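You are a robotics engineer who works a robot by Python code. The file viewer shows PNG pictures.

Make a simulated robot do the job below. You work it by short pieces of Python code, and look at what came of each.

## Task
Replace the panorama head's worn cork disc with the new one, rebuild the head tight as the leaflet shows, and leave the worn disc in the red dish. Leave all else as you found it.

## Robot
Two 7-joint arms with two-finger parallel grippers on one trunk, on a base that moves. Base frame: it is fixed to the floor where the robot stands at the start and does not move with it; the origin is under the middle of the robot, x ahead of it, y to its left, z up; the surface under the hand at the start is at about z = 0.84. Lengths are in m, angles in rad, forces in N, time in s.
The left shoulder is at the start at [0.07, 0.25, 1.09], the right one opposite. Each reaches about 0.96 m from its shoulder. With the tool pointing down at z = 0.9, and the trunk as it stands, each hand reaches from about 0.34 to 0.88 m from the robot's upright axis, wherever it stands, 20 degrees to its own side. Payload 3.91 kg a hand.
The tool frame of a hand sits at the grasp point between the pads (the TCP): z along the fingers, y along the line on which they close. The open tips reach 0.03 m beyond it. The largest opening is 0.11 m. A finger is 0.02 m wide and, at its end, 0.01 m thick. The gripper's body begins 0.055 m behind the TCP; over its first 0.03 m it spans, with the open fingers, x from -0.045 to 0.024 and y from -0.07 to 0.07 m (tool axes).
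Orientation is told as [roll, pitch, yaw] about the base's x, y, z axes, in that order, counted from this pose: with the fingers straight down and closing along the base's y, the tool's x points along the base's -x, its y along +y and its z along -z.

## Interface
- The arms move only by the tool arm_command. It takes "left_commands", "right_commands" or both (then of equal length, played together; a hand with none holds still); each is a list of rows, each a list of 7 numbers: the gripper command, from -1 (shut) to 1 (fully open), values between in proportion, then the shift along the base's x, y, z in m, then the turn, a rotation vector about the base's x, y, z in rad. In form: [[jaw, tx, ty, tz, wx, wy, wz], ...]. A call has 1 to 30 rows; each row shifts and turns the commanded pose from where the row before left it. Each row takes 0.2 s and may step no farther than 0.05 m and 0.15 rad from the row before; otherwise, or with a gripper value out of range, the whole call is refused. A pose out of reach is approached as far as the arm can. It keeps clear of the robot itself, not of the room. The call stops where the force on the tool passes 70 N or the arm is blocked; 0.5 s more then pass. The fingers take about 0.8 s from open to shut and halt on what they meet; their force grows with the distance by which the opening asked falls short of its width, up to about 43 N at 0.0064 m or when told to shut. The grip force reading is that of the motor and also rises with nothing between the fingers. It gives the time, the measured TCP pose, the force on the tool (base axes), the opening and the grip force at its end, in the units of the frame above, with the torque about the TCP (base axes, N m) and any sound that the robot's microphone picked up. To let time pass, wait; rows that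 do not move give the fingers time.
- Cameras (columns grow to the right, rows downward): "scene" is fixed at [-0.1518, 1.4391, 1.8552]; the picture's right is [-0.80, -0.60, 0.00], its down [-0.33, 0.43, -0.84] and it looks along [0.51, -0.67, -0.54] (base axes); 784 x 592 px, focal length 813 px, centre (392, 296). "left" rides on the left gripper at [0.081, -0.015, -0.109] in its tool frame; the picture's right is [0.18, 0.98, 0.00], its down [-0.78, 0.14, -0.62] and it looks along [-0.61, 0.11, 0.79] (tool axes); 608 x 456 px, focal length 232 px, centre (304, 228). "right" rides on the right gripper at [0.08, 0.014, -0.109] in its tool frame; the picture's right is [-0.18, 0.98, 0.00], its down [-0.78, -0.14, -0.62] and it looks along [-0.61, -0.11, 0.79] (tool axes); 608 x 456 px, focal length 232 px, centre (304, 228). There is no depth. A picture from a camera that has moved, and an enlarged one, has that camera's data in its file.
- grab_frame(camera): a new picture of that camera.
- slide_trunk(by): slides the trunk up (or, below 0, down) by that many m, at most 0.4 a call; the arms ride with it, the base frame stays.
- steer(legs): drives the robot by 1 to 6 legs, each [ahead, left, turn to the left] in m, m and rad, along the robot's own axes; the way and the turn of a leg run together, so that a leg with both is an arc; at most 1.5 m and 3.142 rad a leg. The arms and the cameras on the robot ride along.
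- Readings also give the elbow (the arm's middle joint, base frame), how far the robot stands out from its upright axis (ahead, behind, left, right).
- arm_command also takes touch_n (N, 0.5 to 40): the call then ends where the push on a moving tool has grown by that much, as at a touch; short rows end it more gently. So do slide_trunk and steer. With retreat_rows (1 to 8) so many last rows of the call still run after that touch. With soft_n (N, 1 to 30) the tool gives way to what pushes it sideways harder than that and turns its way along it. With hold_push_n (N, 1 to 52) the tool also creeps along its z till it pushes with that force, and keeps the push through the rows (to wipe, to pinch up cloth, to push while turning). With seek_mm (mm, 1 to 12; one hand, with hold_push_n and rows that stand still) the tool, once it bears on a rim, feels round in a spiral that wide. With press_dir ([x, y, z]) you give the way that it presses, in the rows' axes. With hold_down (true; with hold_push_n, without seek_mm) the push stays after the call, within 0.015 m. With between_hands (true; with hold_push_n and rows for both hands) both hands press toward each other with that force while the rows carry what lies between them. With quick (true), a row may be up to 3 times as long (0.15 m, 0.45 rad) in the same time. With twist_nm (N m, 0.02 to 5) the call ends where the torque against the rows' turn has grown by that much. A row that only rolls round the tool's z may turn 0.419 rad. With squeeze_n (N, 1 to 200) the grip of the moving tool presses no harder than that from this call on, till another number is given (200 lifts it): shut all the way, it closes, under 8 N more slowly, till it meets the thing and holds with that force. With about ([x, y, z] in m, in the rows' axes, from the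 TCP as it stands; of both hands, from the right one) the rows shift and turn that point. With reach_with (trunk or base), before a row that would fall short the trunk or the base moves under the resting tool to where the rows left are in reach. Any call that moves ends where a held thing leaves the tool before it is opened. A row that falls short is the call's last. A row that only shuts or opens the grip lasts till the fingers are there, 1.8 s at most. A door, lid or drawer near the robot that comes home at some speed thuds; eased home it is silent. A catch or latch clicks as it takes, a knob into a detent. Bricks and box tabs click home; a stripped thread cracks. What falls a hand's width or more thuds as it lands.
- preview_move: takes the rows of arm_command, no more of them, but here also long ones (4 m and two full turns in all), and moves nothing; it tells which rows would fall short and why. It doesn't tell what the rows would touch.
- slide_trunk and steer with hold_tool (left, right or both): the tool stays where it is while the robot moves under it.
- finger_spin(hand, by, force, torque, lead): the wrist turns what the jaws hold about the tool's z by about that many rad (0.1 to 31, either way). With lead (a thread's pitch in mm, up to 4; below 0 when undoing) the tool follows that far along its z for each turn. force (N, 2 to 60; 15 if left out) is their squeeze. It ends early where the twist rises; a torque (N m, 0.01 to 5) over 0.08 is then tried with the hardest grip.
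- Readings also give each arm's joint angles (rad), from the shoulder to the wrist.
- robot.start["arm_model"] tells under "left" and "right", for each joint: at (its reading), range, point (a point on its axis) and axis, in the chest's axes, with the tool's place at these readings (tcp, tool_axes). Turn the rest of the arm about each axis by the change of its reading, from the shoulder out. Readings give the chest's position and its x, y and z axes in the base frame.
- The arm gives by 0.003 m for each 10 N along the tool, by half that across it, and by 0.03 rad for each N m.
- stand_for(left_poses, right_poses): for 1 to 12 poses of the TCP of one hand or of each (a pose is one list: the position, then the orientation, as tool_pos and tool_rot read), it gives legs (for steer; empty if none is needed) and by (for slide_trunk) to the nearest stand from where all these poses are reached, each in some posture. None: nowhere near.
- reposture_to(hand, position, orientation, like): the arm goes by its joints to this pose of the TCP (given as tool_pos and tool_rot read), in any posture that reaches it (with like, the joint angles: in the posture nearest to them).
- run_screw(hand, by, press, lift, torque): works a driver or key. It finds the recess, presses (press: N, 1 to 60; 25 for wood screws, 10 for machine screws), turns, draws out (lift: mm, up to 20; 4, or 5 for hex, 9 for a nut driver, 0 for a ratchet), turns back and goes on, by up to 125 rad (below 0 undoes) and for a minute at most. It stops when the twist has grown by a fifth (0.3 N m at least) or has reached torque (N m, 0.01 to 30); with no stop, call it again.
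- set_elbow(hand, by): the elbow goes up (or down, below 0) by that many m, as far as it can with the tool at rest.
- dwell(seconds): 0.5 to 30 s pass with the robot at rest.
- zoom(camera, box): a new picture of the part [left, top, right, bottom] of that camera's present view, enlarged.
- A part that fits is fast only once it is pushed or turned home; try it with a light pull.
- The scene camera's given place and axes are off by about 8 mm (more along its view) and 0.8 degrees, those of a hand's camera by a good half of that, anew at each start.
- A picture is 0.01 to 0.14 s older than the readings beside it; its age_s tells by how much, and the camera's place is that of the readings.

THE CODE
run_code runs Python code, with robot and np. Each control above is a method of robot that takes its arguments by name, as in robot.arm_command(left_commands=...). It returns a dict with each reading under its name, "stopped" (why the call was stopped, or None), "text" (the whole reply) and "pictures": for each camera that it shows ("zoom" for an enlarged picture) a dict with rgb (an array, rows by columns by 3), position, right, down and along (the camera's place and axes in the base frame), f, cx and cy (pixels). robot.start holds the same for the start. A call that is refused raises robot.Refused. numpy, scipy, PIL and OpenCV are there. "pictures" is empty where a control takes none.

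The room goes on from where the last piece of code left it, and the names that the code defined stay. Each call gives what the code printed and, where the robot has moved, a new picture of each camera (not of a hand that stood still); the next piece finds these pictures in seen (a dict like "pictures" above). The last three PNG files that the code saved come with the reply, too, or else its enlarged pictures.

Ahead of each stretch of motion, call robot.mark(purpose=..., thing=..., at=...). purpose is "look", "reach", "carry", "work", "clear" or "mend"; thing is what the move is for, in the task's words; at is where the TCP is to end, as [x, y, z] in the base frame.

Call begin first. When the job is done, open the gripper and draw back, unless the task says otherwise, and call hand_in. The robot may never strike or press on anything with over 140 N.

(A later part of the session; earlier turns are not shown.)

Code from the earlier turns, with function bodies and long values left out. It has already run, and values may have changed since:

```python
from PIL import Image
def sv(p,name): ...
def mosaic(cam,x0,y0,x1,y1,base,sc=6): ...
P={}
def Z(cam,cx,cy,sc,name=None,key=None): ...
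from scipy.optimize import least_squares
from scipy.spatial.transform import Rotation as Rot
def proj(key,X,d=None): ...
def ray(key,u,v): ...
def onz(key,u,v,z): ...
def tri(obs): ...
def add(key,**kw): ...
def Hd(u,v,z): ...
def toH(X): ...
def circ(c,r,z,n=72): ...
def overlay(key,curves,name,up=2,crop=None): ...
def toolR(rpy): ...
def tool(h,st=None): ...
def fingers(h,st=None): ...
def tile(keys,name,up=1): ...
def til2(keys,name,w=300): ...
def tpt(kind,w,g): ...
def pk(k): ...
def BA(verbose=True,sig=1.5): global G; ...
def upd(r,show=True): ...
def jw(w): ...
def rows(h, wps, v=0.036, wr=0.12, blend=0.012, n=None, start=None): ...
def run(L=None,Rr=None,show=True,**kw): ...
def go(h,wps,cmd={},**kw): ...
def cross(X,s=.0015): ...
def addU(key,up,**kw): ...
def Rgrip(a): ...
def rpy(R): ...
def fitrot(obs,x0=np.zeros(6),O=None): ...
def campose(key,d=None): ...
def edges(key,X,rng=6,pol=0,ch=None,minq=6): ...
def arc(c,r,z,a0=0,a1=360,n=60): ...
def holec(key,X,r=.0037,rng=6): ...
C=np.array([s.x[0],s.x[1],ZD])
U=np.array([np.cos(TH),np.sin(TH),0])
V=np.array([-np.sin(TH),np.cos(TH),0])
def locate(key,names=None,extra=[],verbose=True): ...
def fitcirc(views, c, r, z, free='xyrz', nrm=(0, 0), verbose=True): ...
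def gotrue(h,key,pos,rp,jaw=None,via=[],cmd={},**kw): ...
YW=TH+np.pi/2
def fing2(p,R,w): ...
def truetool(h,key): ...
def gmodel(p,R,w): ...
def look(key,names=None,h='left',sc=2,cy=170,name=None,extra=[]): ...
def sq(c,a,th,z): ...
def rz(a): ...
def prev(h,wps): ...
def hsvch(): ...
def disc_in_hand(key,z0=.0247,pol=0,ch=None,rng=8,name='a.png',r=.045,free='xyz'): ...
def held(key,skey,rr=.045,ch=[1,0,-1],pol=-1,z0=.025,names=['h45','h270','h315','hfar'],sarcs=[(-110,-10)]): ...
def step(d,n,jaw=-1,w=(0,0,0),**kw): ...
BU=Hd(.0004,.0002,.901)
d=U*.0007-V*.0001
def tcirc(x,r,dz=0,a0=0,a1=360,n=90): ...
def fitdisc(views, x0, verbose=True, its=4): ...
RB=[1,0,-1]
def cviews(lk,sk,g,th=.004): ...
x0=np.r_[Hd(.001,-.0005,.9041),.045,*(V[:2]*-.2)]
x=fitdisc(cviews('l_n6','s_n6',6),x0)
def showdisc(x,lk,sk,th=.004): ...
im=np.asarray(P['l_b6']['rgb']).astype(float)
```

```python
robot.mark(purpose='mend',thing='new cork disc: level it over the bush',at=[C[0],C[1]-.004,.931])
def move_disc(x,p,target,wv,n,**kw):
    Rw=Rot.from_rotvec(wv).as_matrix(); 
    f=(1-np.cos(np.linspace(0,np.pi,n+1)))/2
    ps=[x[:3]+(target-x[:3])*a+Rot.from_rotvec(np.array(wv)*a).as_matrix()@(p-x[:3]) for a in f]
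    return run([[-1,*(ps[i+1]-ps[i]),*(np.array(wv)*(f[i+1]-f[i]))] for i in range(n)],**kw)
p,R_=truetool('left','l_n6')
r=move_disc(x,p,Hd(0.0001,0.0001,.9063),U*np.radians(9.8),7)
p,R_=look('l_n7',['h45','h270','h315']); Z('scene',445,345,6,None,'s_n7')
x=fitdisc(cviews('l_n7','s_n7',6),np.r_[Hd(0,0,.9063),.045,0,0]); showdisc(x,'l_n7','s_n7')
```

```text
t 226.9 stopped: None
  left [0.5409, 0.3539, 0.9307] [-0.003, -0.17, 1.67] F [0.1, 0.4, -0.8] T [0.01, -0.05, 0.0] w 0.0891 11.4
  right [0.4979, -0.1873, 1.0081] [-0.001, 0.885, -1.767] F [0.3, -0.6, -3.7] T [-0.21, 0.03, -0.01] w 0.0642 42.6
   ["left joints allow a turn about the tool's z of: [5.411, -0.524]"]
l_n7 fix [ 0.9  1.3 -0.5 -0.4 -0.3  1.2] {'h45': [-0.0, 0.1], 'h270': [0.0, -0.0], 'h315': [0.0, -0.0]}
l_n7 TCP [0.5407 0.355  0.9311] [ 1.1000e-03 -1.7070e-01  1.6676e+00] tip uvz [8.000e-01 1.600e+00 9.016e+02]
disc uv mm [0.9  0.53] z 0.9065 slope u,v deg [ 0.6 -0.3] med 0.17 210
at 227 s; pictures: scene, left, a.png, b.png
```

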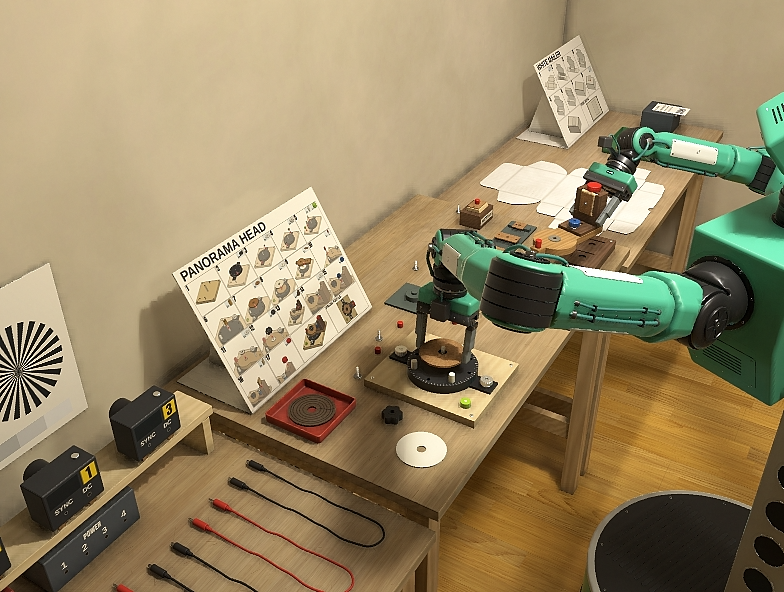

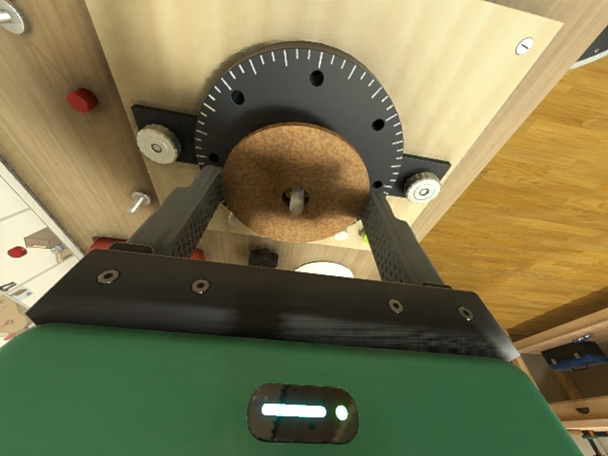

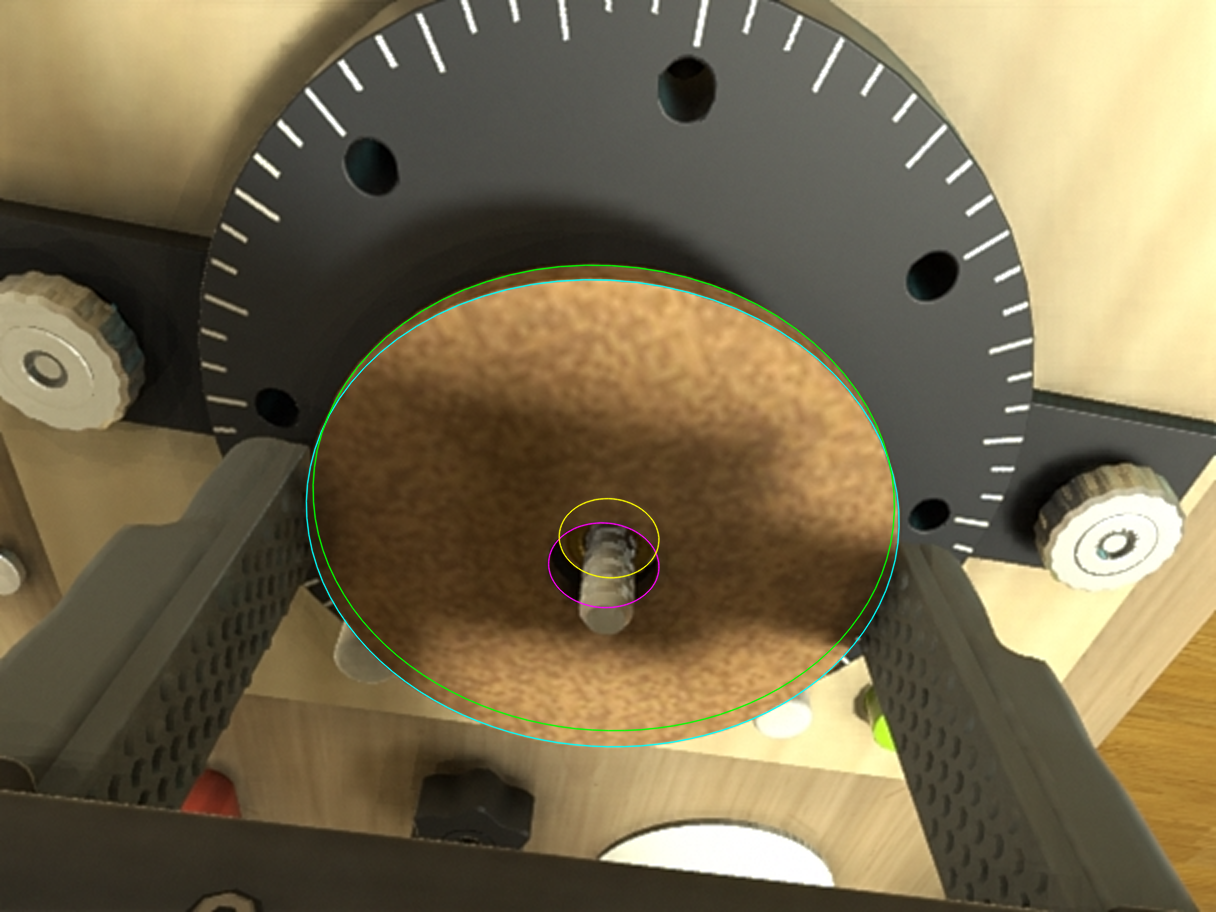

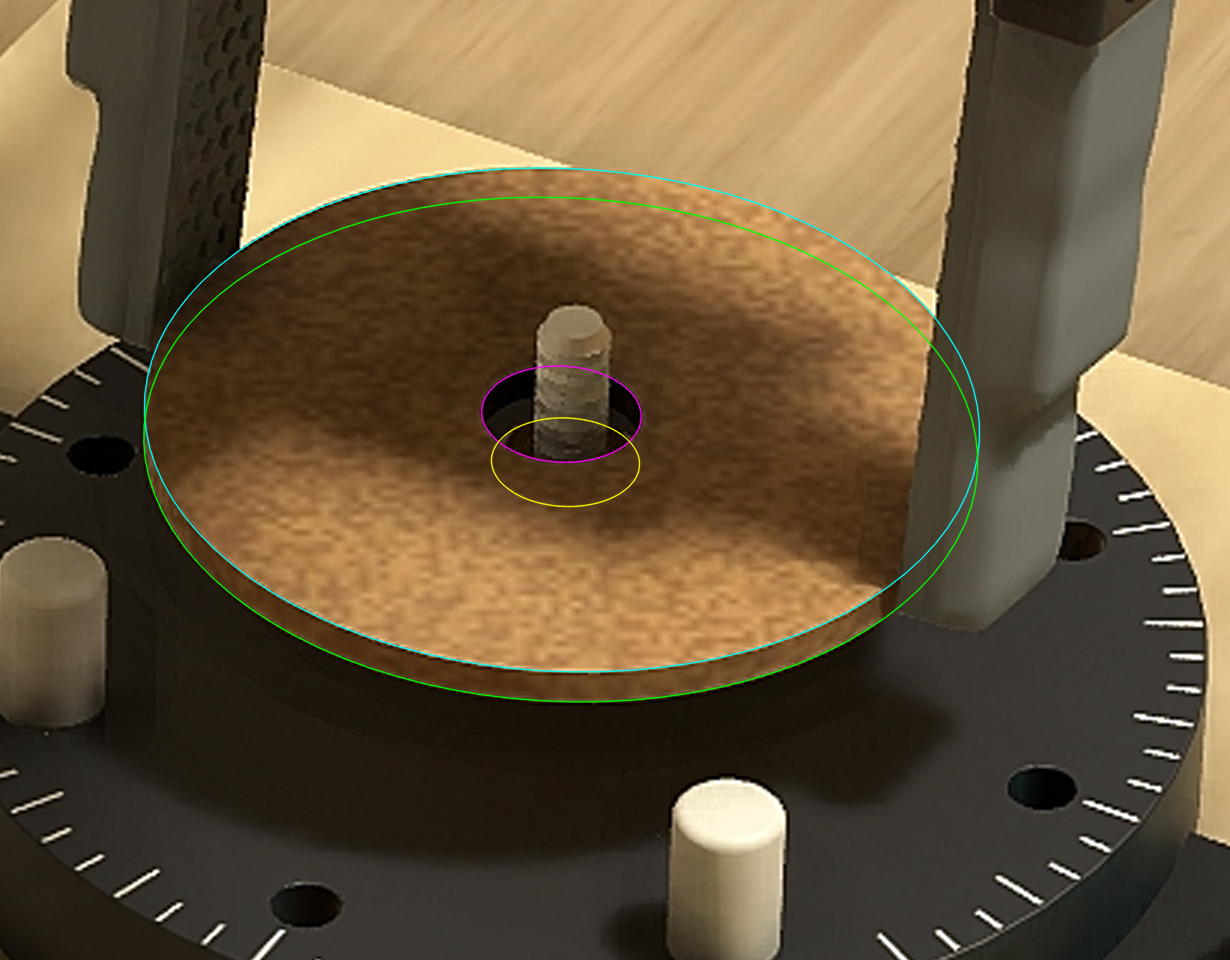

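```python
bb=fitcirc([('l_b6',-20,60,-1,10,[1,0,-1]),('l_b6',130,190,-1,10,[1,0,-1])],C,.008,.900,free='xy')
cnt=[0]
def meas(x,views=cviews,names=['h45','h270','h315'],g=5):
    cnt[0]+=1; lk,sk=f'l_m{cnt[0]}',f's_m{cnt[0]}'
    Z('left',297,170,2,None,lk); locate(lk,names,verbose=False); Z('scene',445,345,6,None,sk)
    x=fitdisc(views(lk,sk,g),x); return x,lk,sk
robot.mark(purpose='carry',thing='new cork disc: down the bush',at=[C[0],C[1]-.004,.909])
for i in range(6):
    e=Hd(0,0,0)[:2]-x[:2]; err=np.linalg.norm(e)
    dz=-.0003 if err>.0005 else -.0012
    d=np.r_[e*.8,dz]
    r=run([[-1,*(d*.6),0,0,0],[-1,*(d*.4),0,0,0]],show=False); print(r['left_force'],r['stopped'])
    x0=x.copy(); x0[:3]+=d
    x,lk,sk=meas(x0)
    if np.hypot(x[4],x[5])>.05 or x[2]<.9025: break
showdisc(x,lk,sk)
```

```text
circ [0.5396 0.3586 0.9    0.008  0.     0.    ] uv mm [0.05 0.32] med 0.23 n 38
[-0.3, -0.4, -0.4] None
disc uv mm [-0.42 -0.84] z 0.9061 slope u,v deg [ 0.7 -0.4] med 0.21 214
[-0.5, 0.3, 0.0] None
disc uv mm [-0.12 -0.07] z 0.9055 slope u,v deg [ 0.8 -0.5] med 0.14 173
[-0.4, -0.4, -0.7] None
disc uv mm [-0.32 -0.24] z 0.905 slope u,v deg [ 0.7 -0.4] med 0.18 212
[1.0, 0.1, 0.3] None
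disc uv mm [-0.19  0.24] z 0.9037 slope u,v deg [ 0.7 -0.4] med 0.18 216
[0.2, -0.1, -0.7] None
disc uv mm [0.52 0.15] z 0.902 slope u,v deg [ 0.7 -0.3] med 0.21 221
at 230 s; pictures: scene, left, a.png, b.png
```

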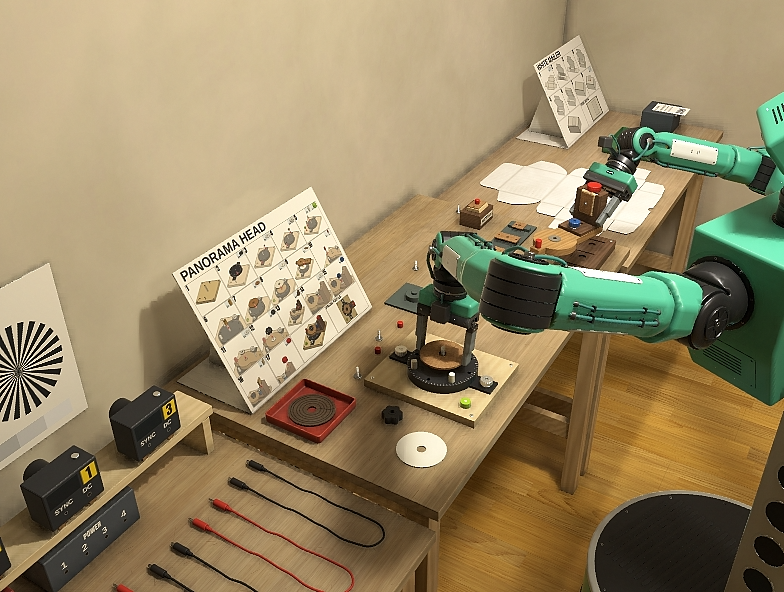

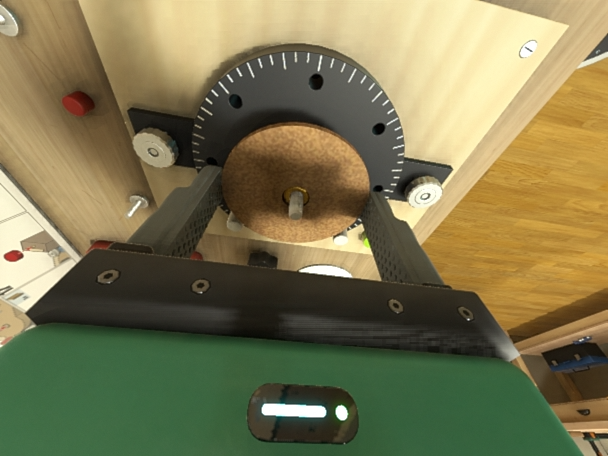

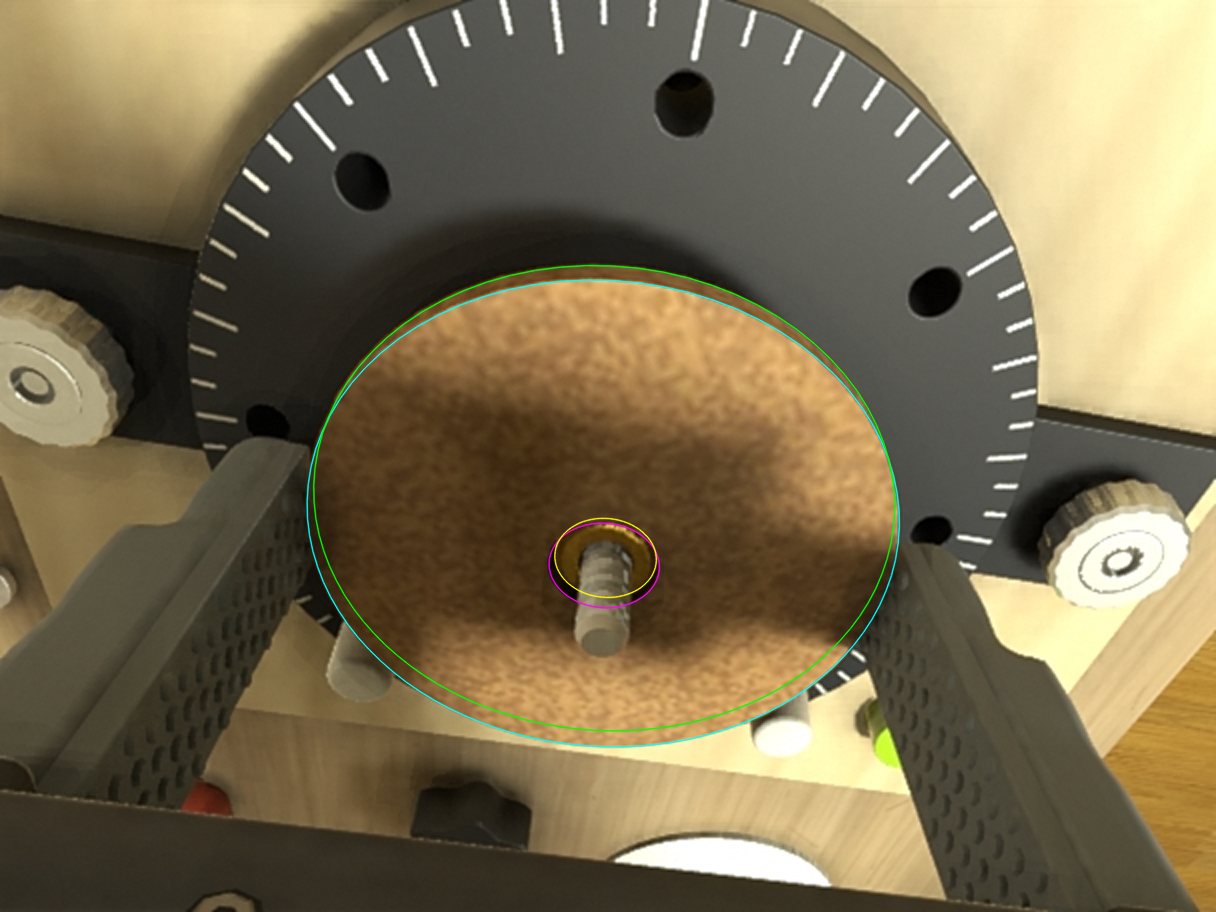

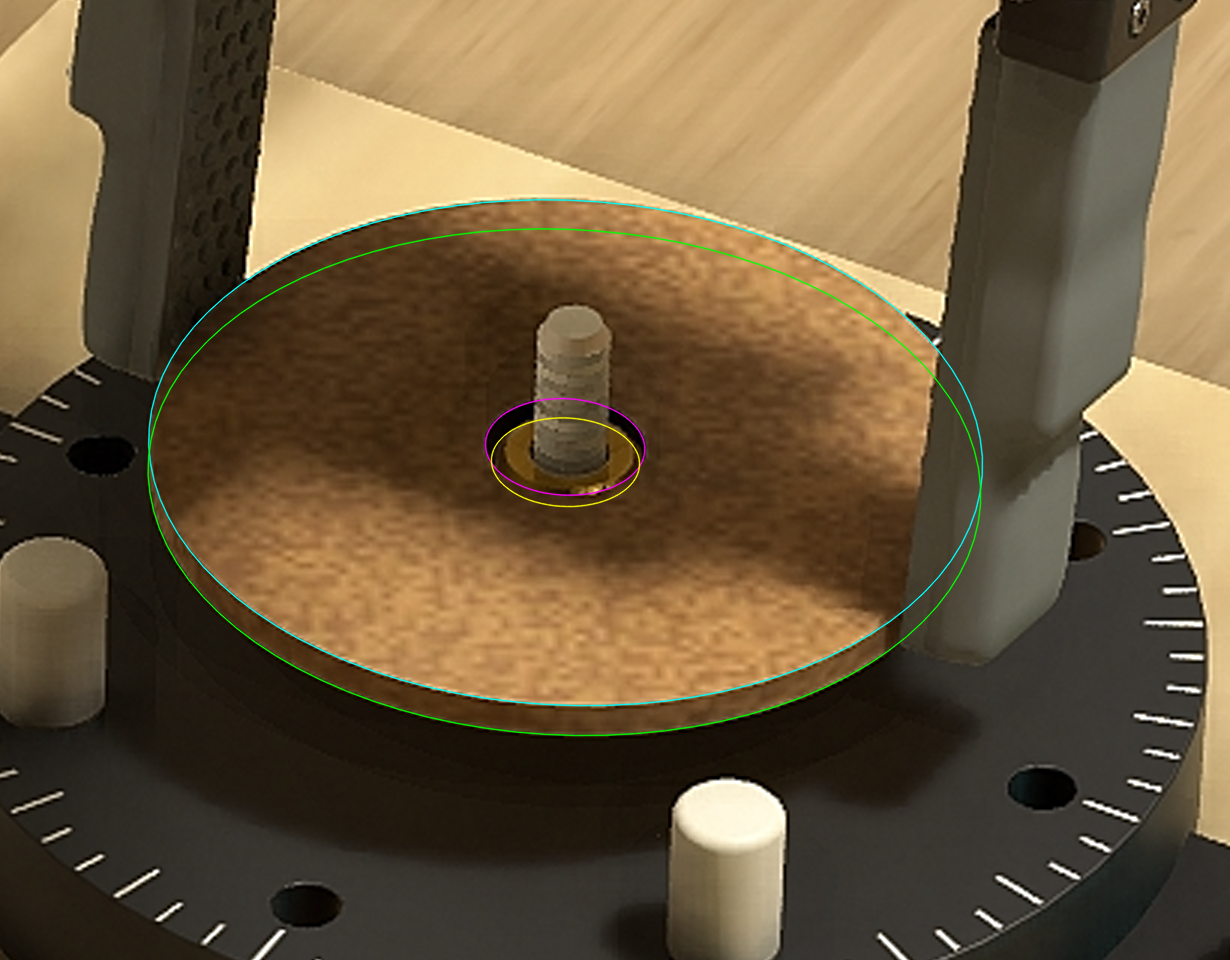

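```python
d=np.r_[(C[:2]-x[:2])*.5,-.008]
r=step(d,5,touch_n=3,show=False); print(r['left_force'],r['stopped'])
x0=x.copy(); x0[:3]+=d; x,lk,sk=meas(x0)
if np.hypot(x[4],x[5])<.06 and not r['stopped']:
    e=(C[:2]-x[:2])*.5
    r=run([[-1,e[0],e[1],-.0015,0,0,0]]+[[-1,0,0,z,0,0,0] for z in [-.002,-.002,-.0015,-.0015,-.001,-.001,-.001,-.001]],touch_n=3)
    x0=x.copy(); x0[2]=.8852; x0[:2]+=e; x,lk,sk=meas(x0,g=6)
showdisc(x,lk,sk)
```

```text
[1.1, 0.4, 0.1] None
disc uv mm [0.08 0.79] z 0.8945 slope u,v deg [ 0.7 -0.3] med 0.28 222
t 233.1 stopped: stopped in row 7 (left hand): the force on the tool changed by as much as was asked; the commanded pose now lies on the row's line, as far along as the tool got
  left [0.5393, 0.3527, 0.9097] [-0.001, -0.169, 1.67] F [-0.4, 0.1, 1.3] T [0.01, 0.06, 0.01] w 0.0891 10.4
  right [0.4977, -0.1873, 1.0082] [-0.003, 0.885, -1.764] F [-0.4, -0.3, -3.6] T [-0.19, 0.04, -0.02] w 0.0641 42.2
   ["left joints allow a turn about the tool's z of: [5.411, -0.524]", "stopped in row 7 (left hand): the force on the tool changed by as much as was asked; the commanded pose now lies on the row's line, as far along as the tool got"]
disc uv mm [-0.01  0.06] z 0.8852 slope u,v deg [ 0.6 -0.4] med 0.26 182
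at 233 s; pictures: scene, left, a.png, b.png
```

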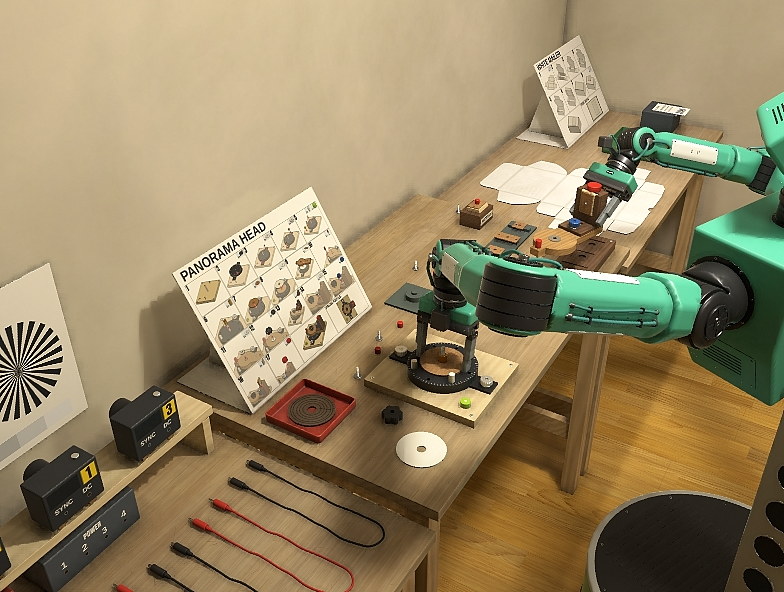

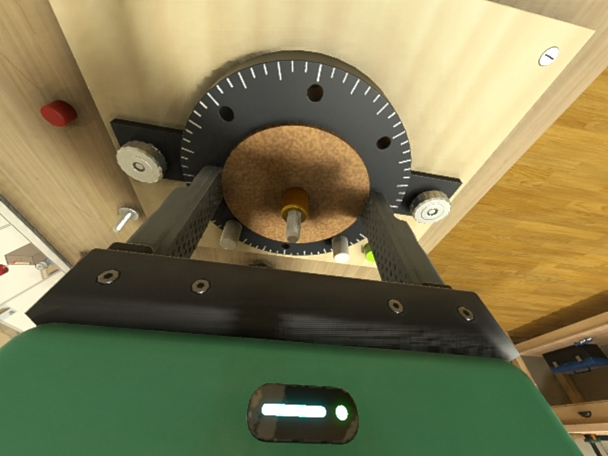

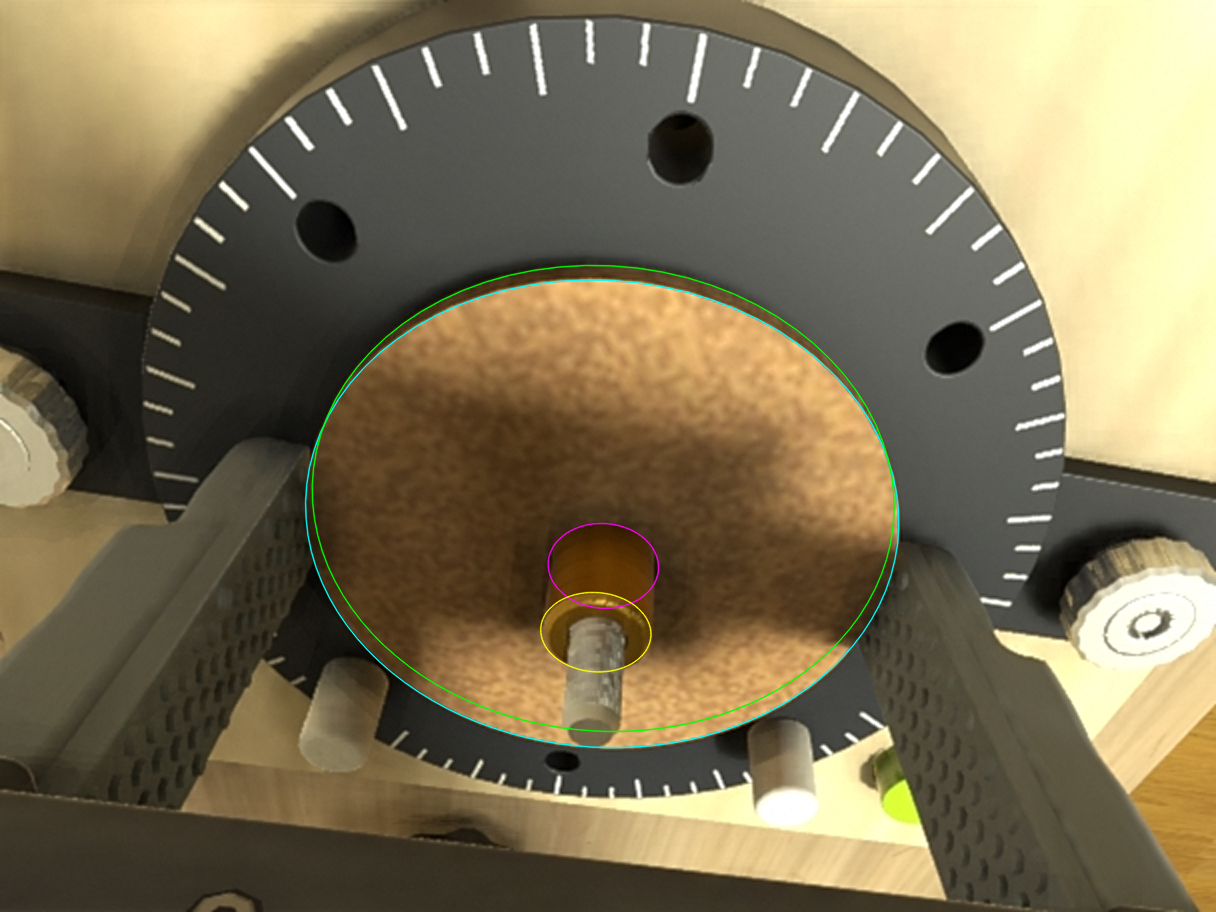

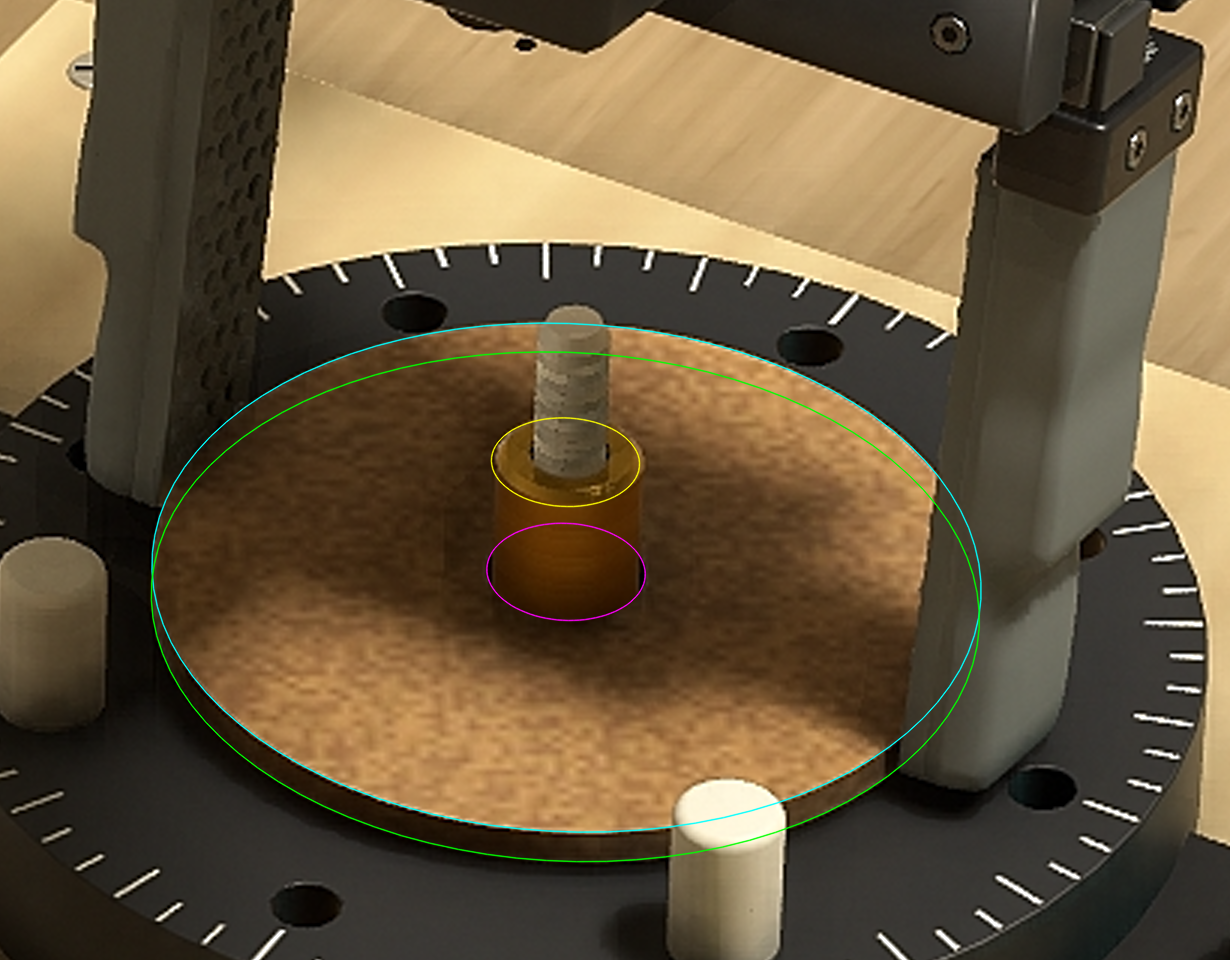

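```python
robot.mark(purpose='clear',thing='new cork disc',at=[C[0],C[1],.96])
r=run([[jw(.094),0,0,.0003,0,0,0],[jw(.1),0,0,.001,0,0,0]],show=False)
Z('scene',420,440,6,None,'s_w1')
wt=fitcirc([('s_w1',0,357,-1,8)],[.456,.551],.0451,.8445,free='xy')
p,_,_=tool('left')
robot.mark(purpose='reach',thing='white disc',at=[wt[0],wt[1],.8715])
r=go('left',[([p[0],p[1],.965],[0,-.06,YW],jw(.103)),([wt[0]+.008,wt[1]-.018,.955],[0,0,YW],None),([wt[0],wt[1],.92],None,None),([wt[0],wt[1],.881],None,jw(.101))],v=.028,blend=.008)
x,p,R_=disc_in_hand('l_w2',z0=.0365,pol=-1,ch=[0,0,1],r=.0451,rng=10)
Z('scene',445,345,6,'b.png','s_k25')
```

```text
circ [0.4555 0.5503 0.8445 0.0451 0.     0.    ] uv mm [-64.91 199.27] med 0.34 n 121
t 238.1 stopped: None
  left [0.4549, 0.5477, 0.8818] [0.001, -0.004, 1.663] F [-0.3, 0.0, 0.8] T [0.01, 0.01, -0.02] w 0.102 0.0
  right [0.4977, -0.1872, 1.0082] [0.001, 0.882, -1.767] F [-0.2, 0.3, -3.2] T [-0.21, 0.05, -0.02] w 0.0641 42.5
   ["left joints allow a turn about the tool's z of: [4.887, -1.92]"]
circ [0.457  0.5512 0.8444 0.0451 0.     0.    ] uv mm [-63.33 200.02] med 0.13 n 121
TCP [0.4559 0.5518 0.8835] [-4.0000e-04 -1.0000e-03  1.6609e+00] disc top in tool mm [ 0.8 -1.  39. ]
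at 238 s; pictures: scene, left, a.png, b.png
```

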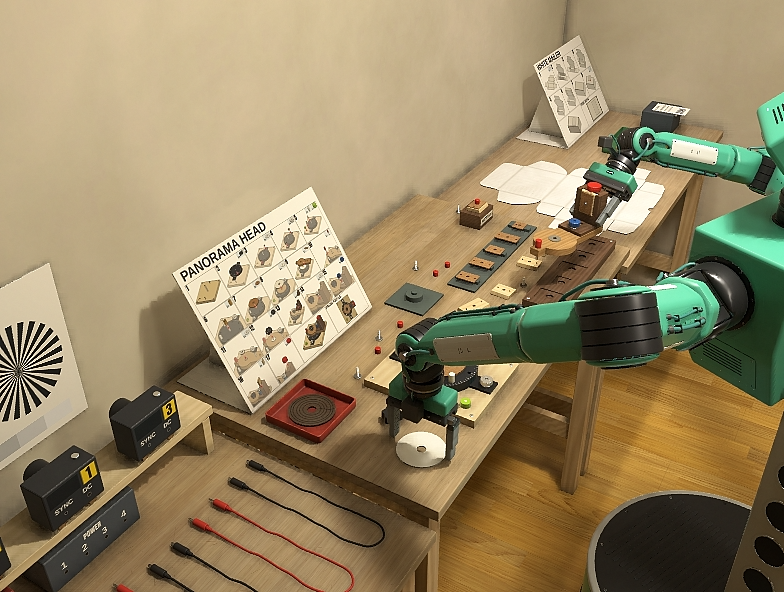

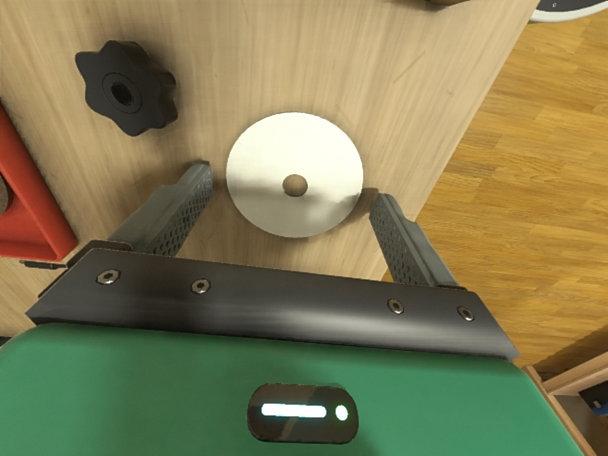

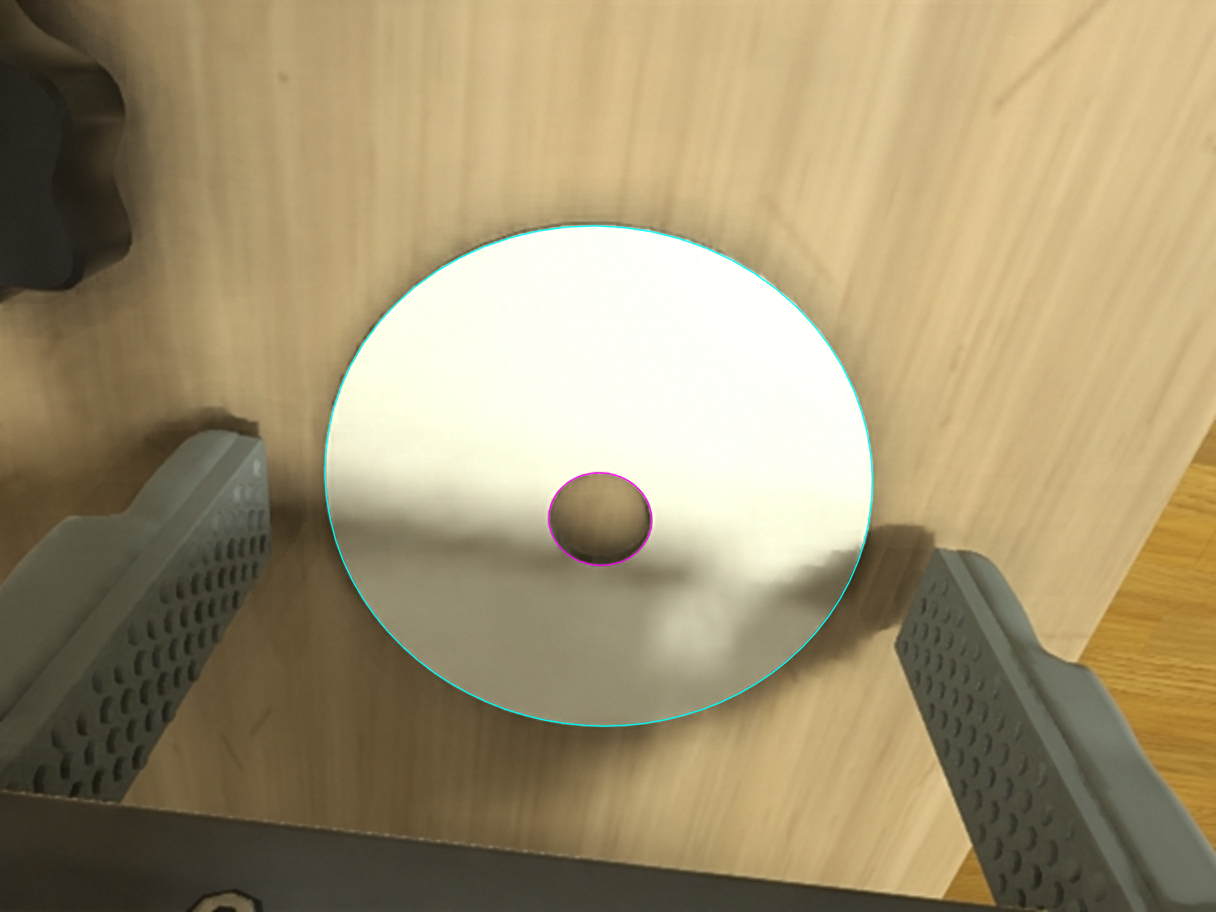

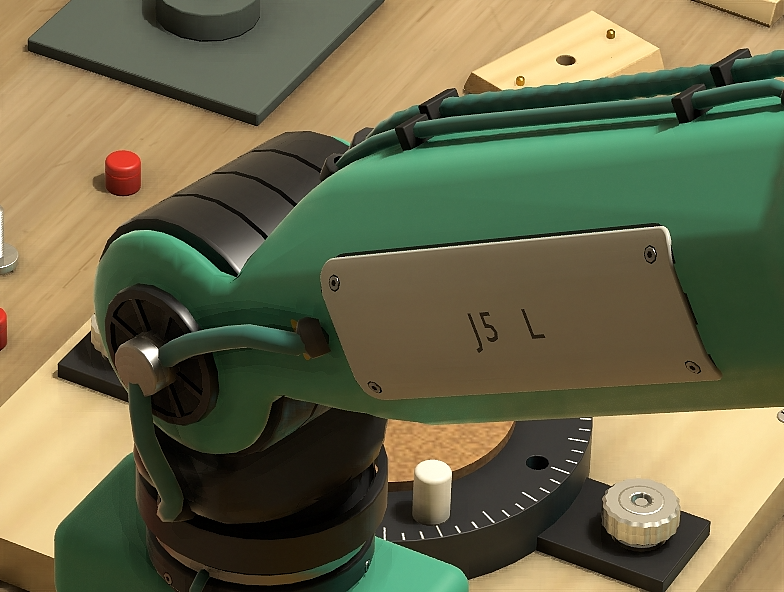

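```python
e=R_@np.array([0,-.0007,0])
r=run([[jw(.099),e[0],e[1],-.003,0,0,0]]+[[jw(.097),0,0,z,0,0,0] for z in [-.003,-.002,-.0015,-.001,-.001,-.001,-.001,-.001]],touch_n=2.5)
x,p,R_=disc_in_hand('l_w3',z0=.027,pol=-1,ch=[0,0,1],r=.0451,rng=6)
if ((x[:3]-p)@R_)[2]<.0277:
    r=run([[jw(.093),0,0,.0001,0,0,0],[-1,0,0,0,0,0,0],[-1,0,0,0,0,0,0]],squeeze_n=16)
    if r['left_grip_width']>.085:
        robot.mark(purpose='carry',thing='white disc: onto the bush',at=[C[0],C[1],.913])
        r=run([[-1,0,0,z,0,0,0] for z in [.002,.004,.006,.006]])
        x,p,R_=disc_in_hand('l_w4',z0=.027,pol=-1,ch=[0,0,1],r=.0451,rng=6,free='xyzab')
```

```text
t 240.6 stopped: stopped in row 9 (left hand): the force on the tool changed by as much as was asked; the commanded pose now lies on the row's line, as far along as the tool got
  left [0.456, 0.5494, 0.8698] [0.001, -0.005, 1.663] F [-1.6, 0.6, 1.5] T [0.01, 0.05, -0.02] w 0.0974 0.1
  right [0.4978, -0.1871, 1.0081] [0.001, 0.882, -1.767] F [0.4, 0.1, -4.2] T [-0.23, 0.0, -0.01] w 0.0641 42.7
   ["left joints allow a turn about the tool's z of: [4.887, -1.222]", "stopped in row 9 (left hand): the force on the tool changed by as much as was asked; the commanded pose now lies on the row's line, as far along as the tool got"]
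circ [0.4553 0.5501 0.8438 0.0451 0.     0.    ] uv mm [-65.17 199.05] med 0.09 n 121
TCP [0.4555 0.5519 0.8705] [ 1.000e-04 -1.900e-03  1.661e+00] disc top in tool mm [ 1.9  0.4 26.7]
t 242.3 stopped: None
  left [0.4571, 0.5486, 0.87] [0.002, -0.002, 1.663] F [-0.4, 0.3, 0.7] T [0.03, -0.01, 0.03] w 0.0888 13.1
  right [0.4976, -0.1871, 1.0083] [-0.002, 0.884, -1.766] F [-0.2, -0.7, -3.9] T [-0.21, 0.04, 0.02] w 0.0641 42.4
   ["left joints allow a turn about the tool's z of: [4.887, -1.222]"]
t 243.5 stopped: None
  left [0.4554, 0.5496, 0.8873] [-0.003, -0.005, 1.664] F [0.7, -0.1, 0.2] T [0.02, -0.03, 0.0] w 0.0888 12.9
  right [0.4976, -0.1873, 1.0083] [-0.002, 0.884, -1.766] F [-0.2, -0.6, -4.0] T [-0.21, 0.05, 0.02] w 0.0641 42.9
   ["left joints allow a turn about the tool's z of: [4.887, -1.92]"]
circ [ 0.4564  0.5496  0.8603  0.0451 -0.0022  0.0109] uv mm [-64.06 198.47] med 0.21 n 111
TCP [0.456  0.5512 0.8871] [-0.0019 -0.0044  1.6634] disc top in tool mm [ 1.7 -0.3 26.8]
at 244 s; pictures: scene, left, a.png
```

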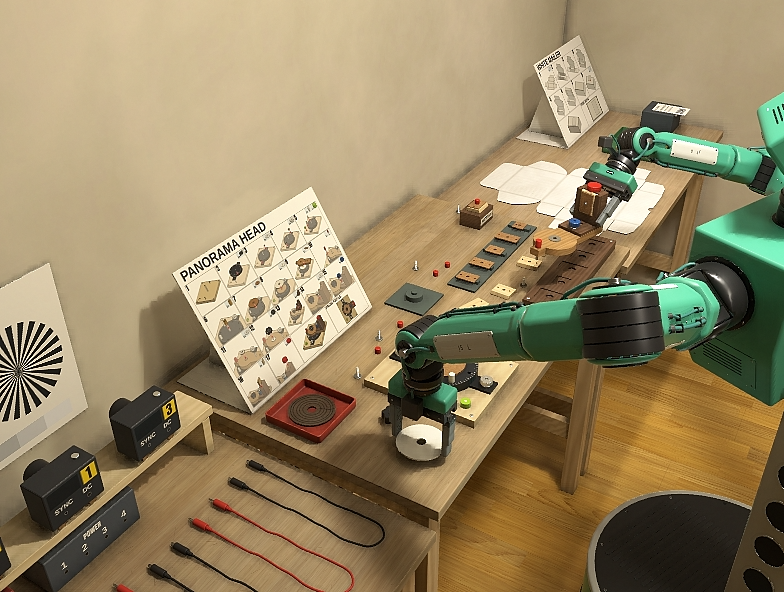

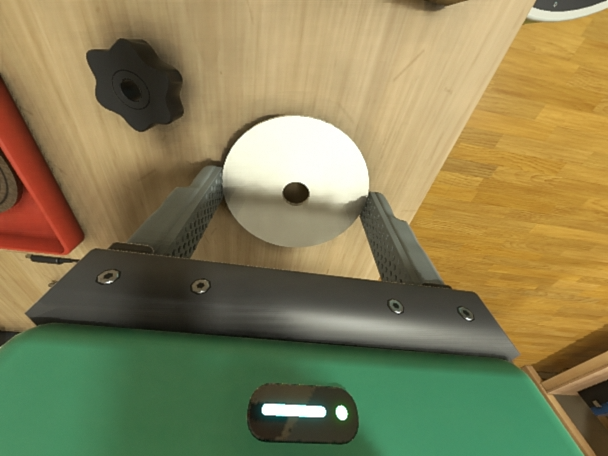

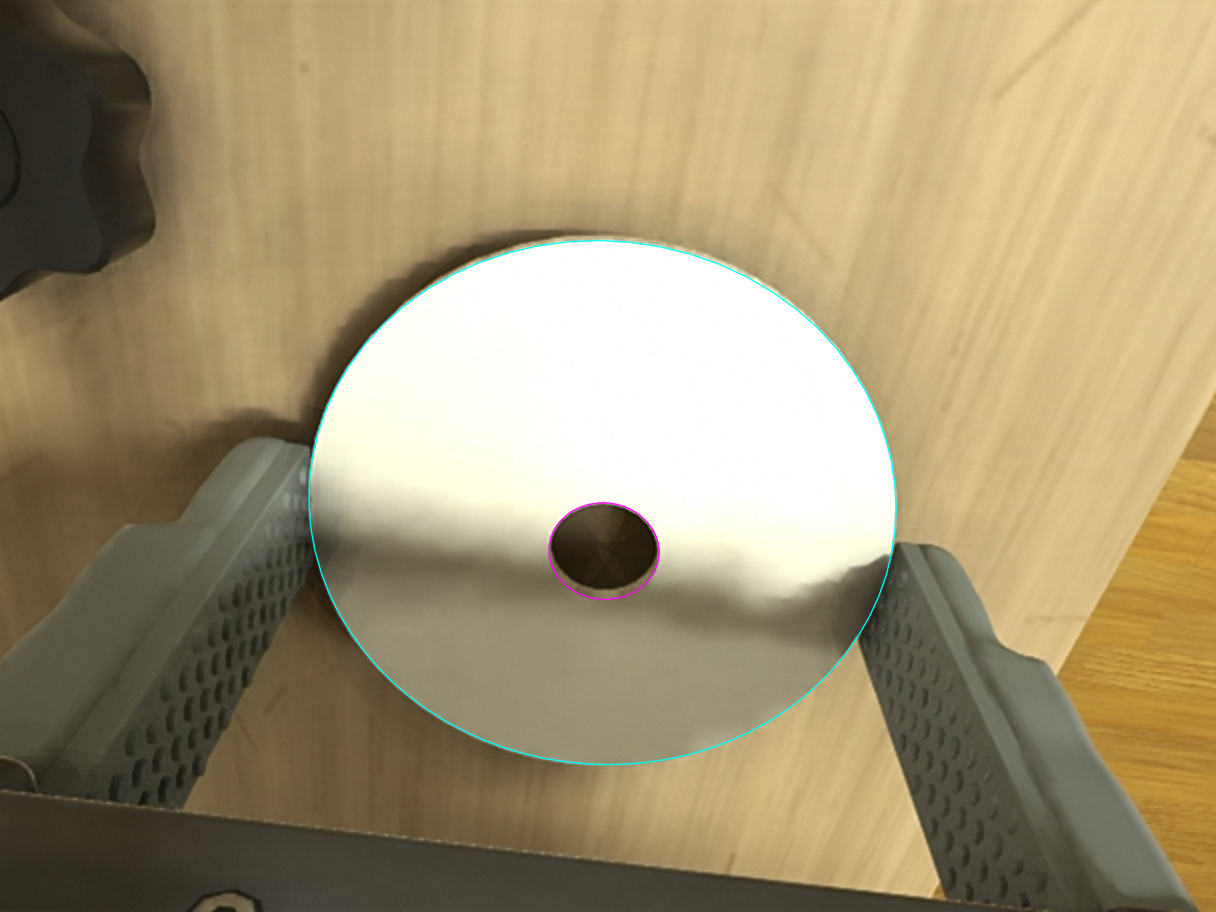

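```python
off=R_.T@(x[:3]-p)
tg=np.r_[C[:2],.9275]-toolR([0,0,YW])@off
r=gotrue('left','l_w4',tg,[0,0,YW],-1,via=[([p[0]+.004,p[1]-.01,.955],None,None),([tg[0]-.006,tg[1]+.014,.972],[0,0,YW],None)],v=.028,blend=.008)
def wviews(lk,sk,g,th=.003):
    B=[0,0,1]
    return [(lk,.0451,0,35,160,-1,g,B),(lk,.0451,0,-130,-40,-1,g,B),(sk,.0451,0,-100,-20,-1,g,B),(sk,.0451,0,70,165,-1,min(g,3.5),B),(sk,.0086,0,-130,30,1,min(g,4),B)]
p,R_=look('l_w5',['h45','h270','h315','hfar'])
x=np.r_[p+R_@off,.0451,0,0]
x,lk,sk=meas(x,wviews,['h45','h270','h315','hfar'],g=6); showdisc(x,lk,sk,.003)
```

```text
t 246.6 stopped: None
  left [0.5391, 0.3578, 0.9545] [0.001, 0.0, 1.673] F [0.5, 0.5, -0.8] T [-0.01, -0.03, -0.01] w 0.0888 13.4
  right [0.4975, -0.1871, 1.0084] [-0.001, 0.884, -1.768] F [-0.5, 0.6, -4.3] T [-0.17, 0.05, 0.01] w 0.0641 43.2
   ["left joints allow a turn about the tool's z of: [5.411, -1.047]"]
l_w5 fix [ 0.3 -1.6 -0.7  0.7 -0.1  1.2] {'h45': [-0.0, 0.1], 'h270': [-0.0, -0.1], 'h315': [-0.0, 0.0], 'hfar': [0.0, -0.0]}
l_w5 TCP [0.5392 0.3588 0.9556] [ 4.7000e-03 -1.0000e-03  1.6706e+00] tip uvz [-4.000e-01  6.000e-01  9.256e+02]
disc uv mm [-0.38 -1.21] z 0.9289 slope u,v deg [0.2 0.1] med 0.18 182
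at 247 s; pictures: scene, left, a.png, b.png
```

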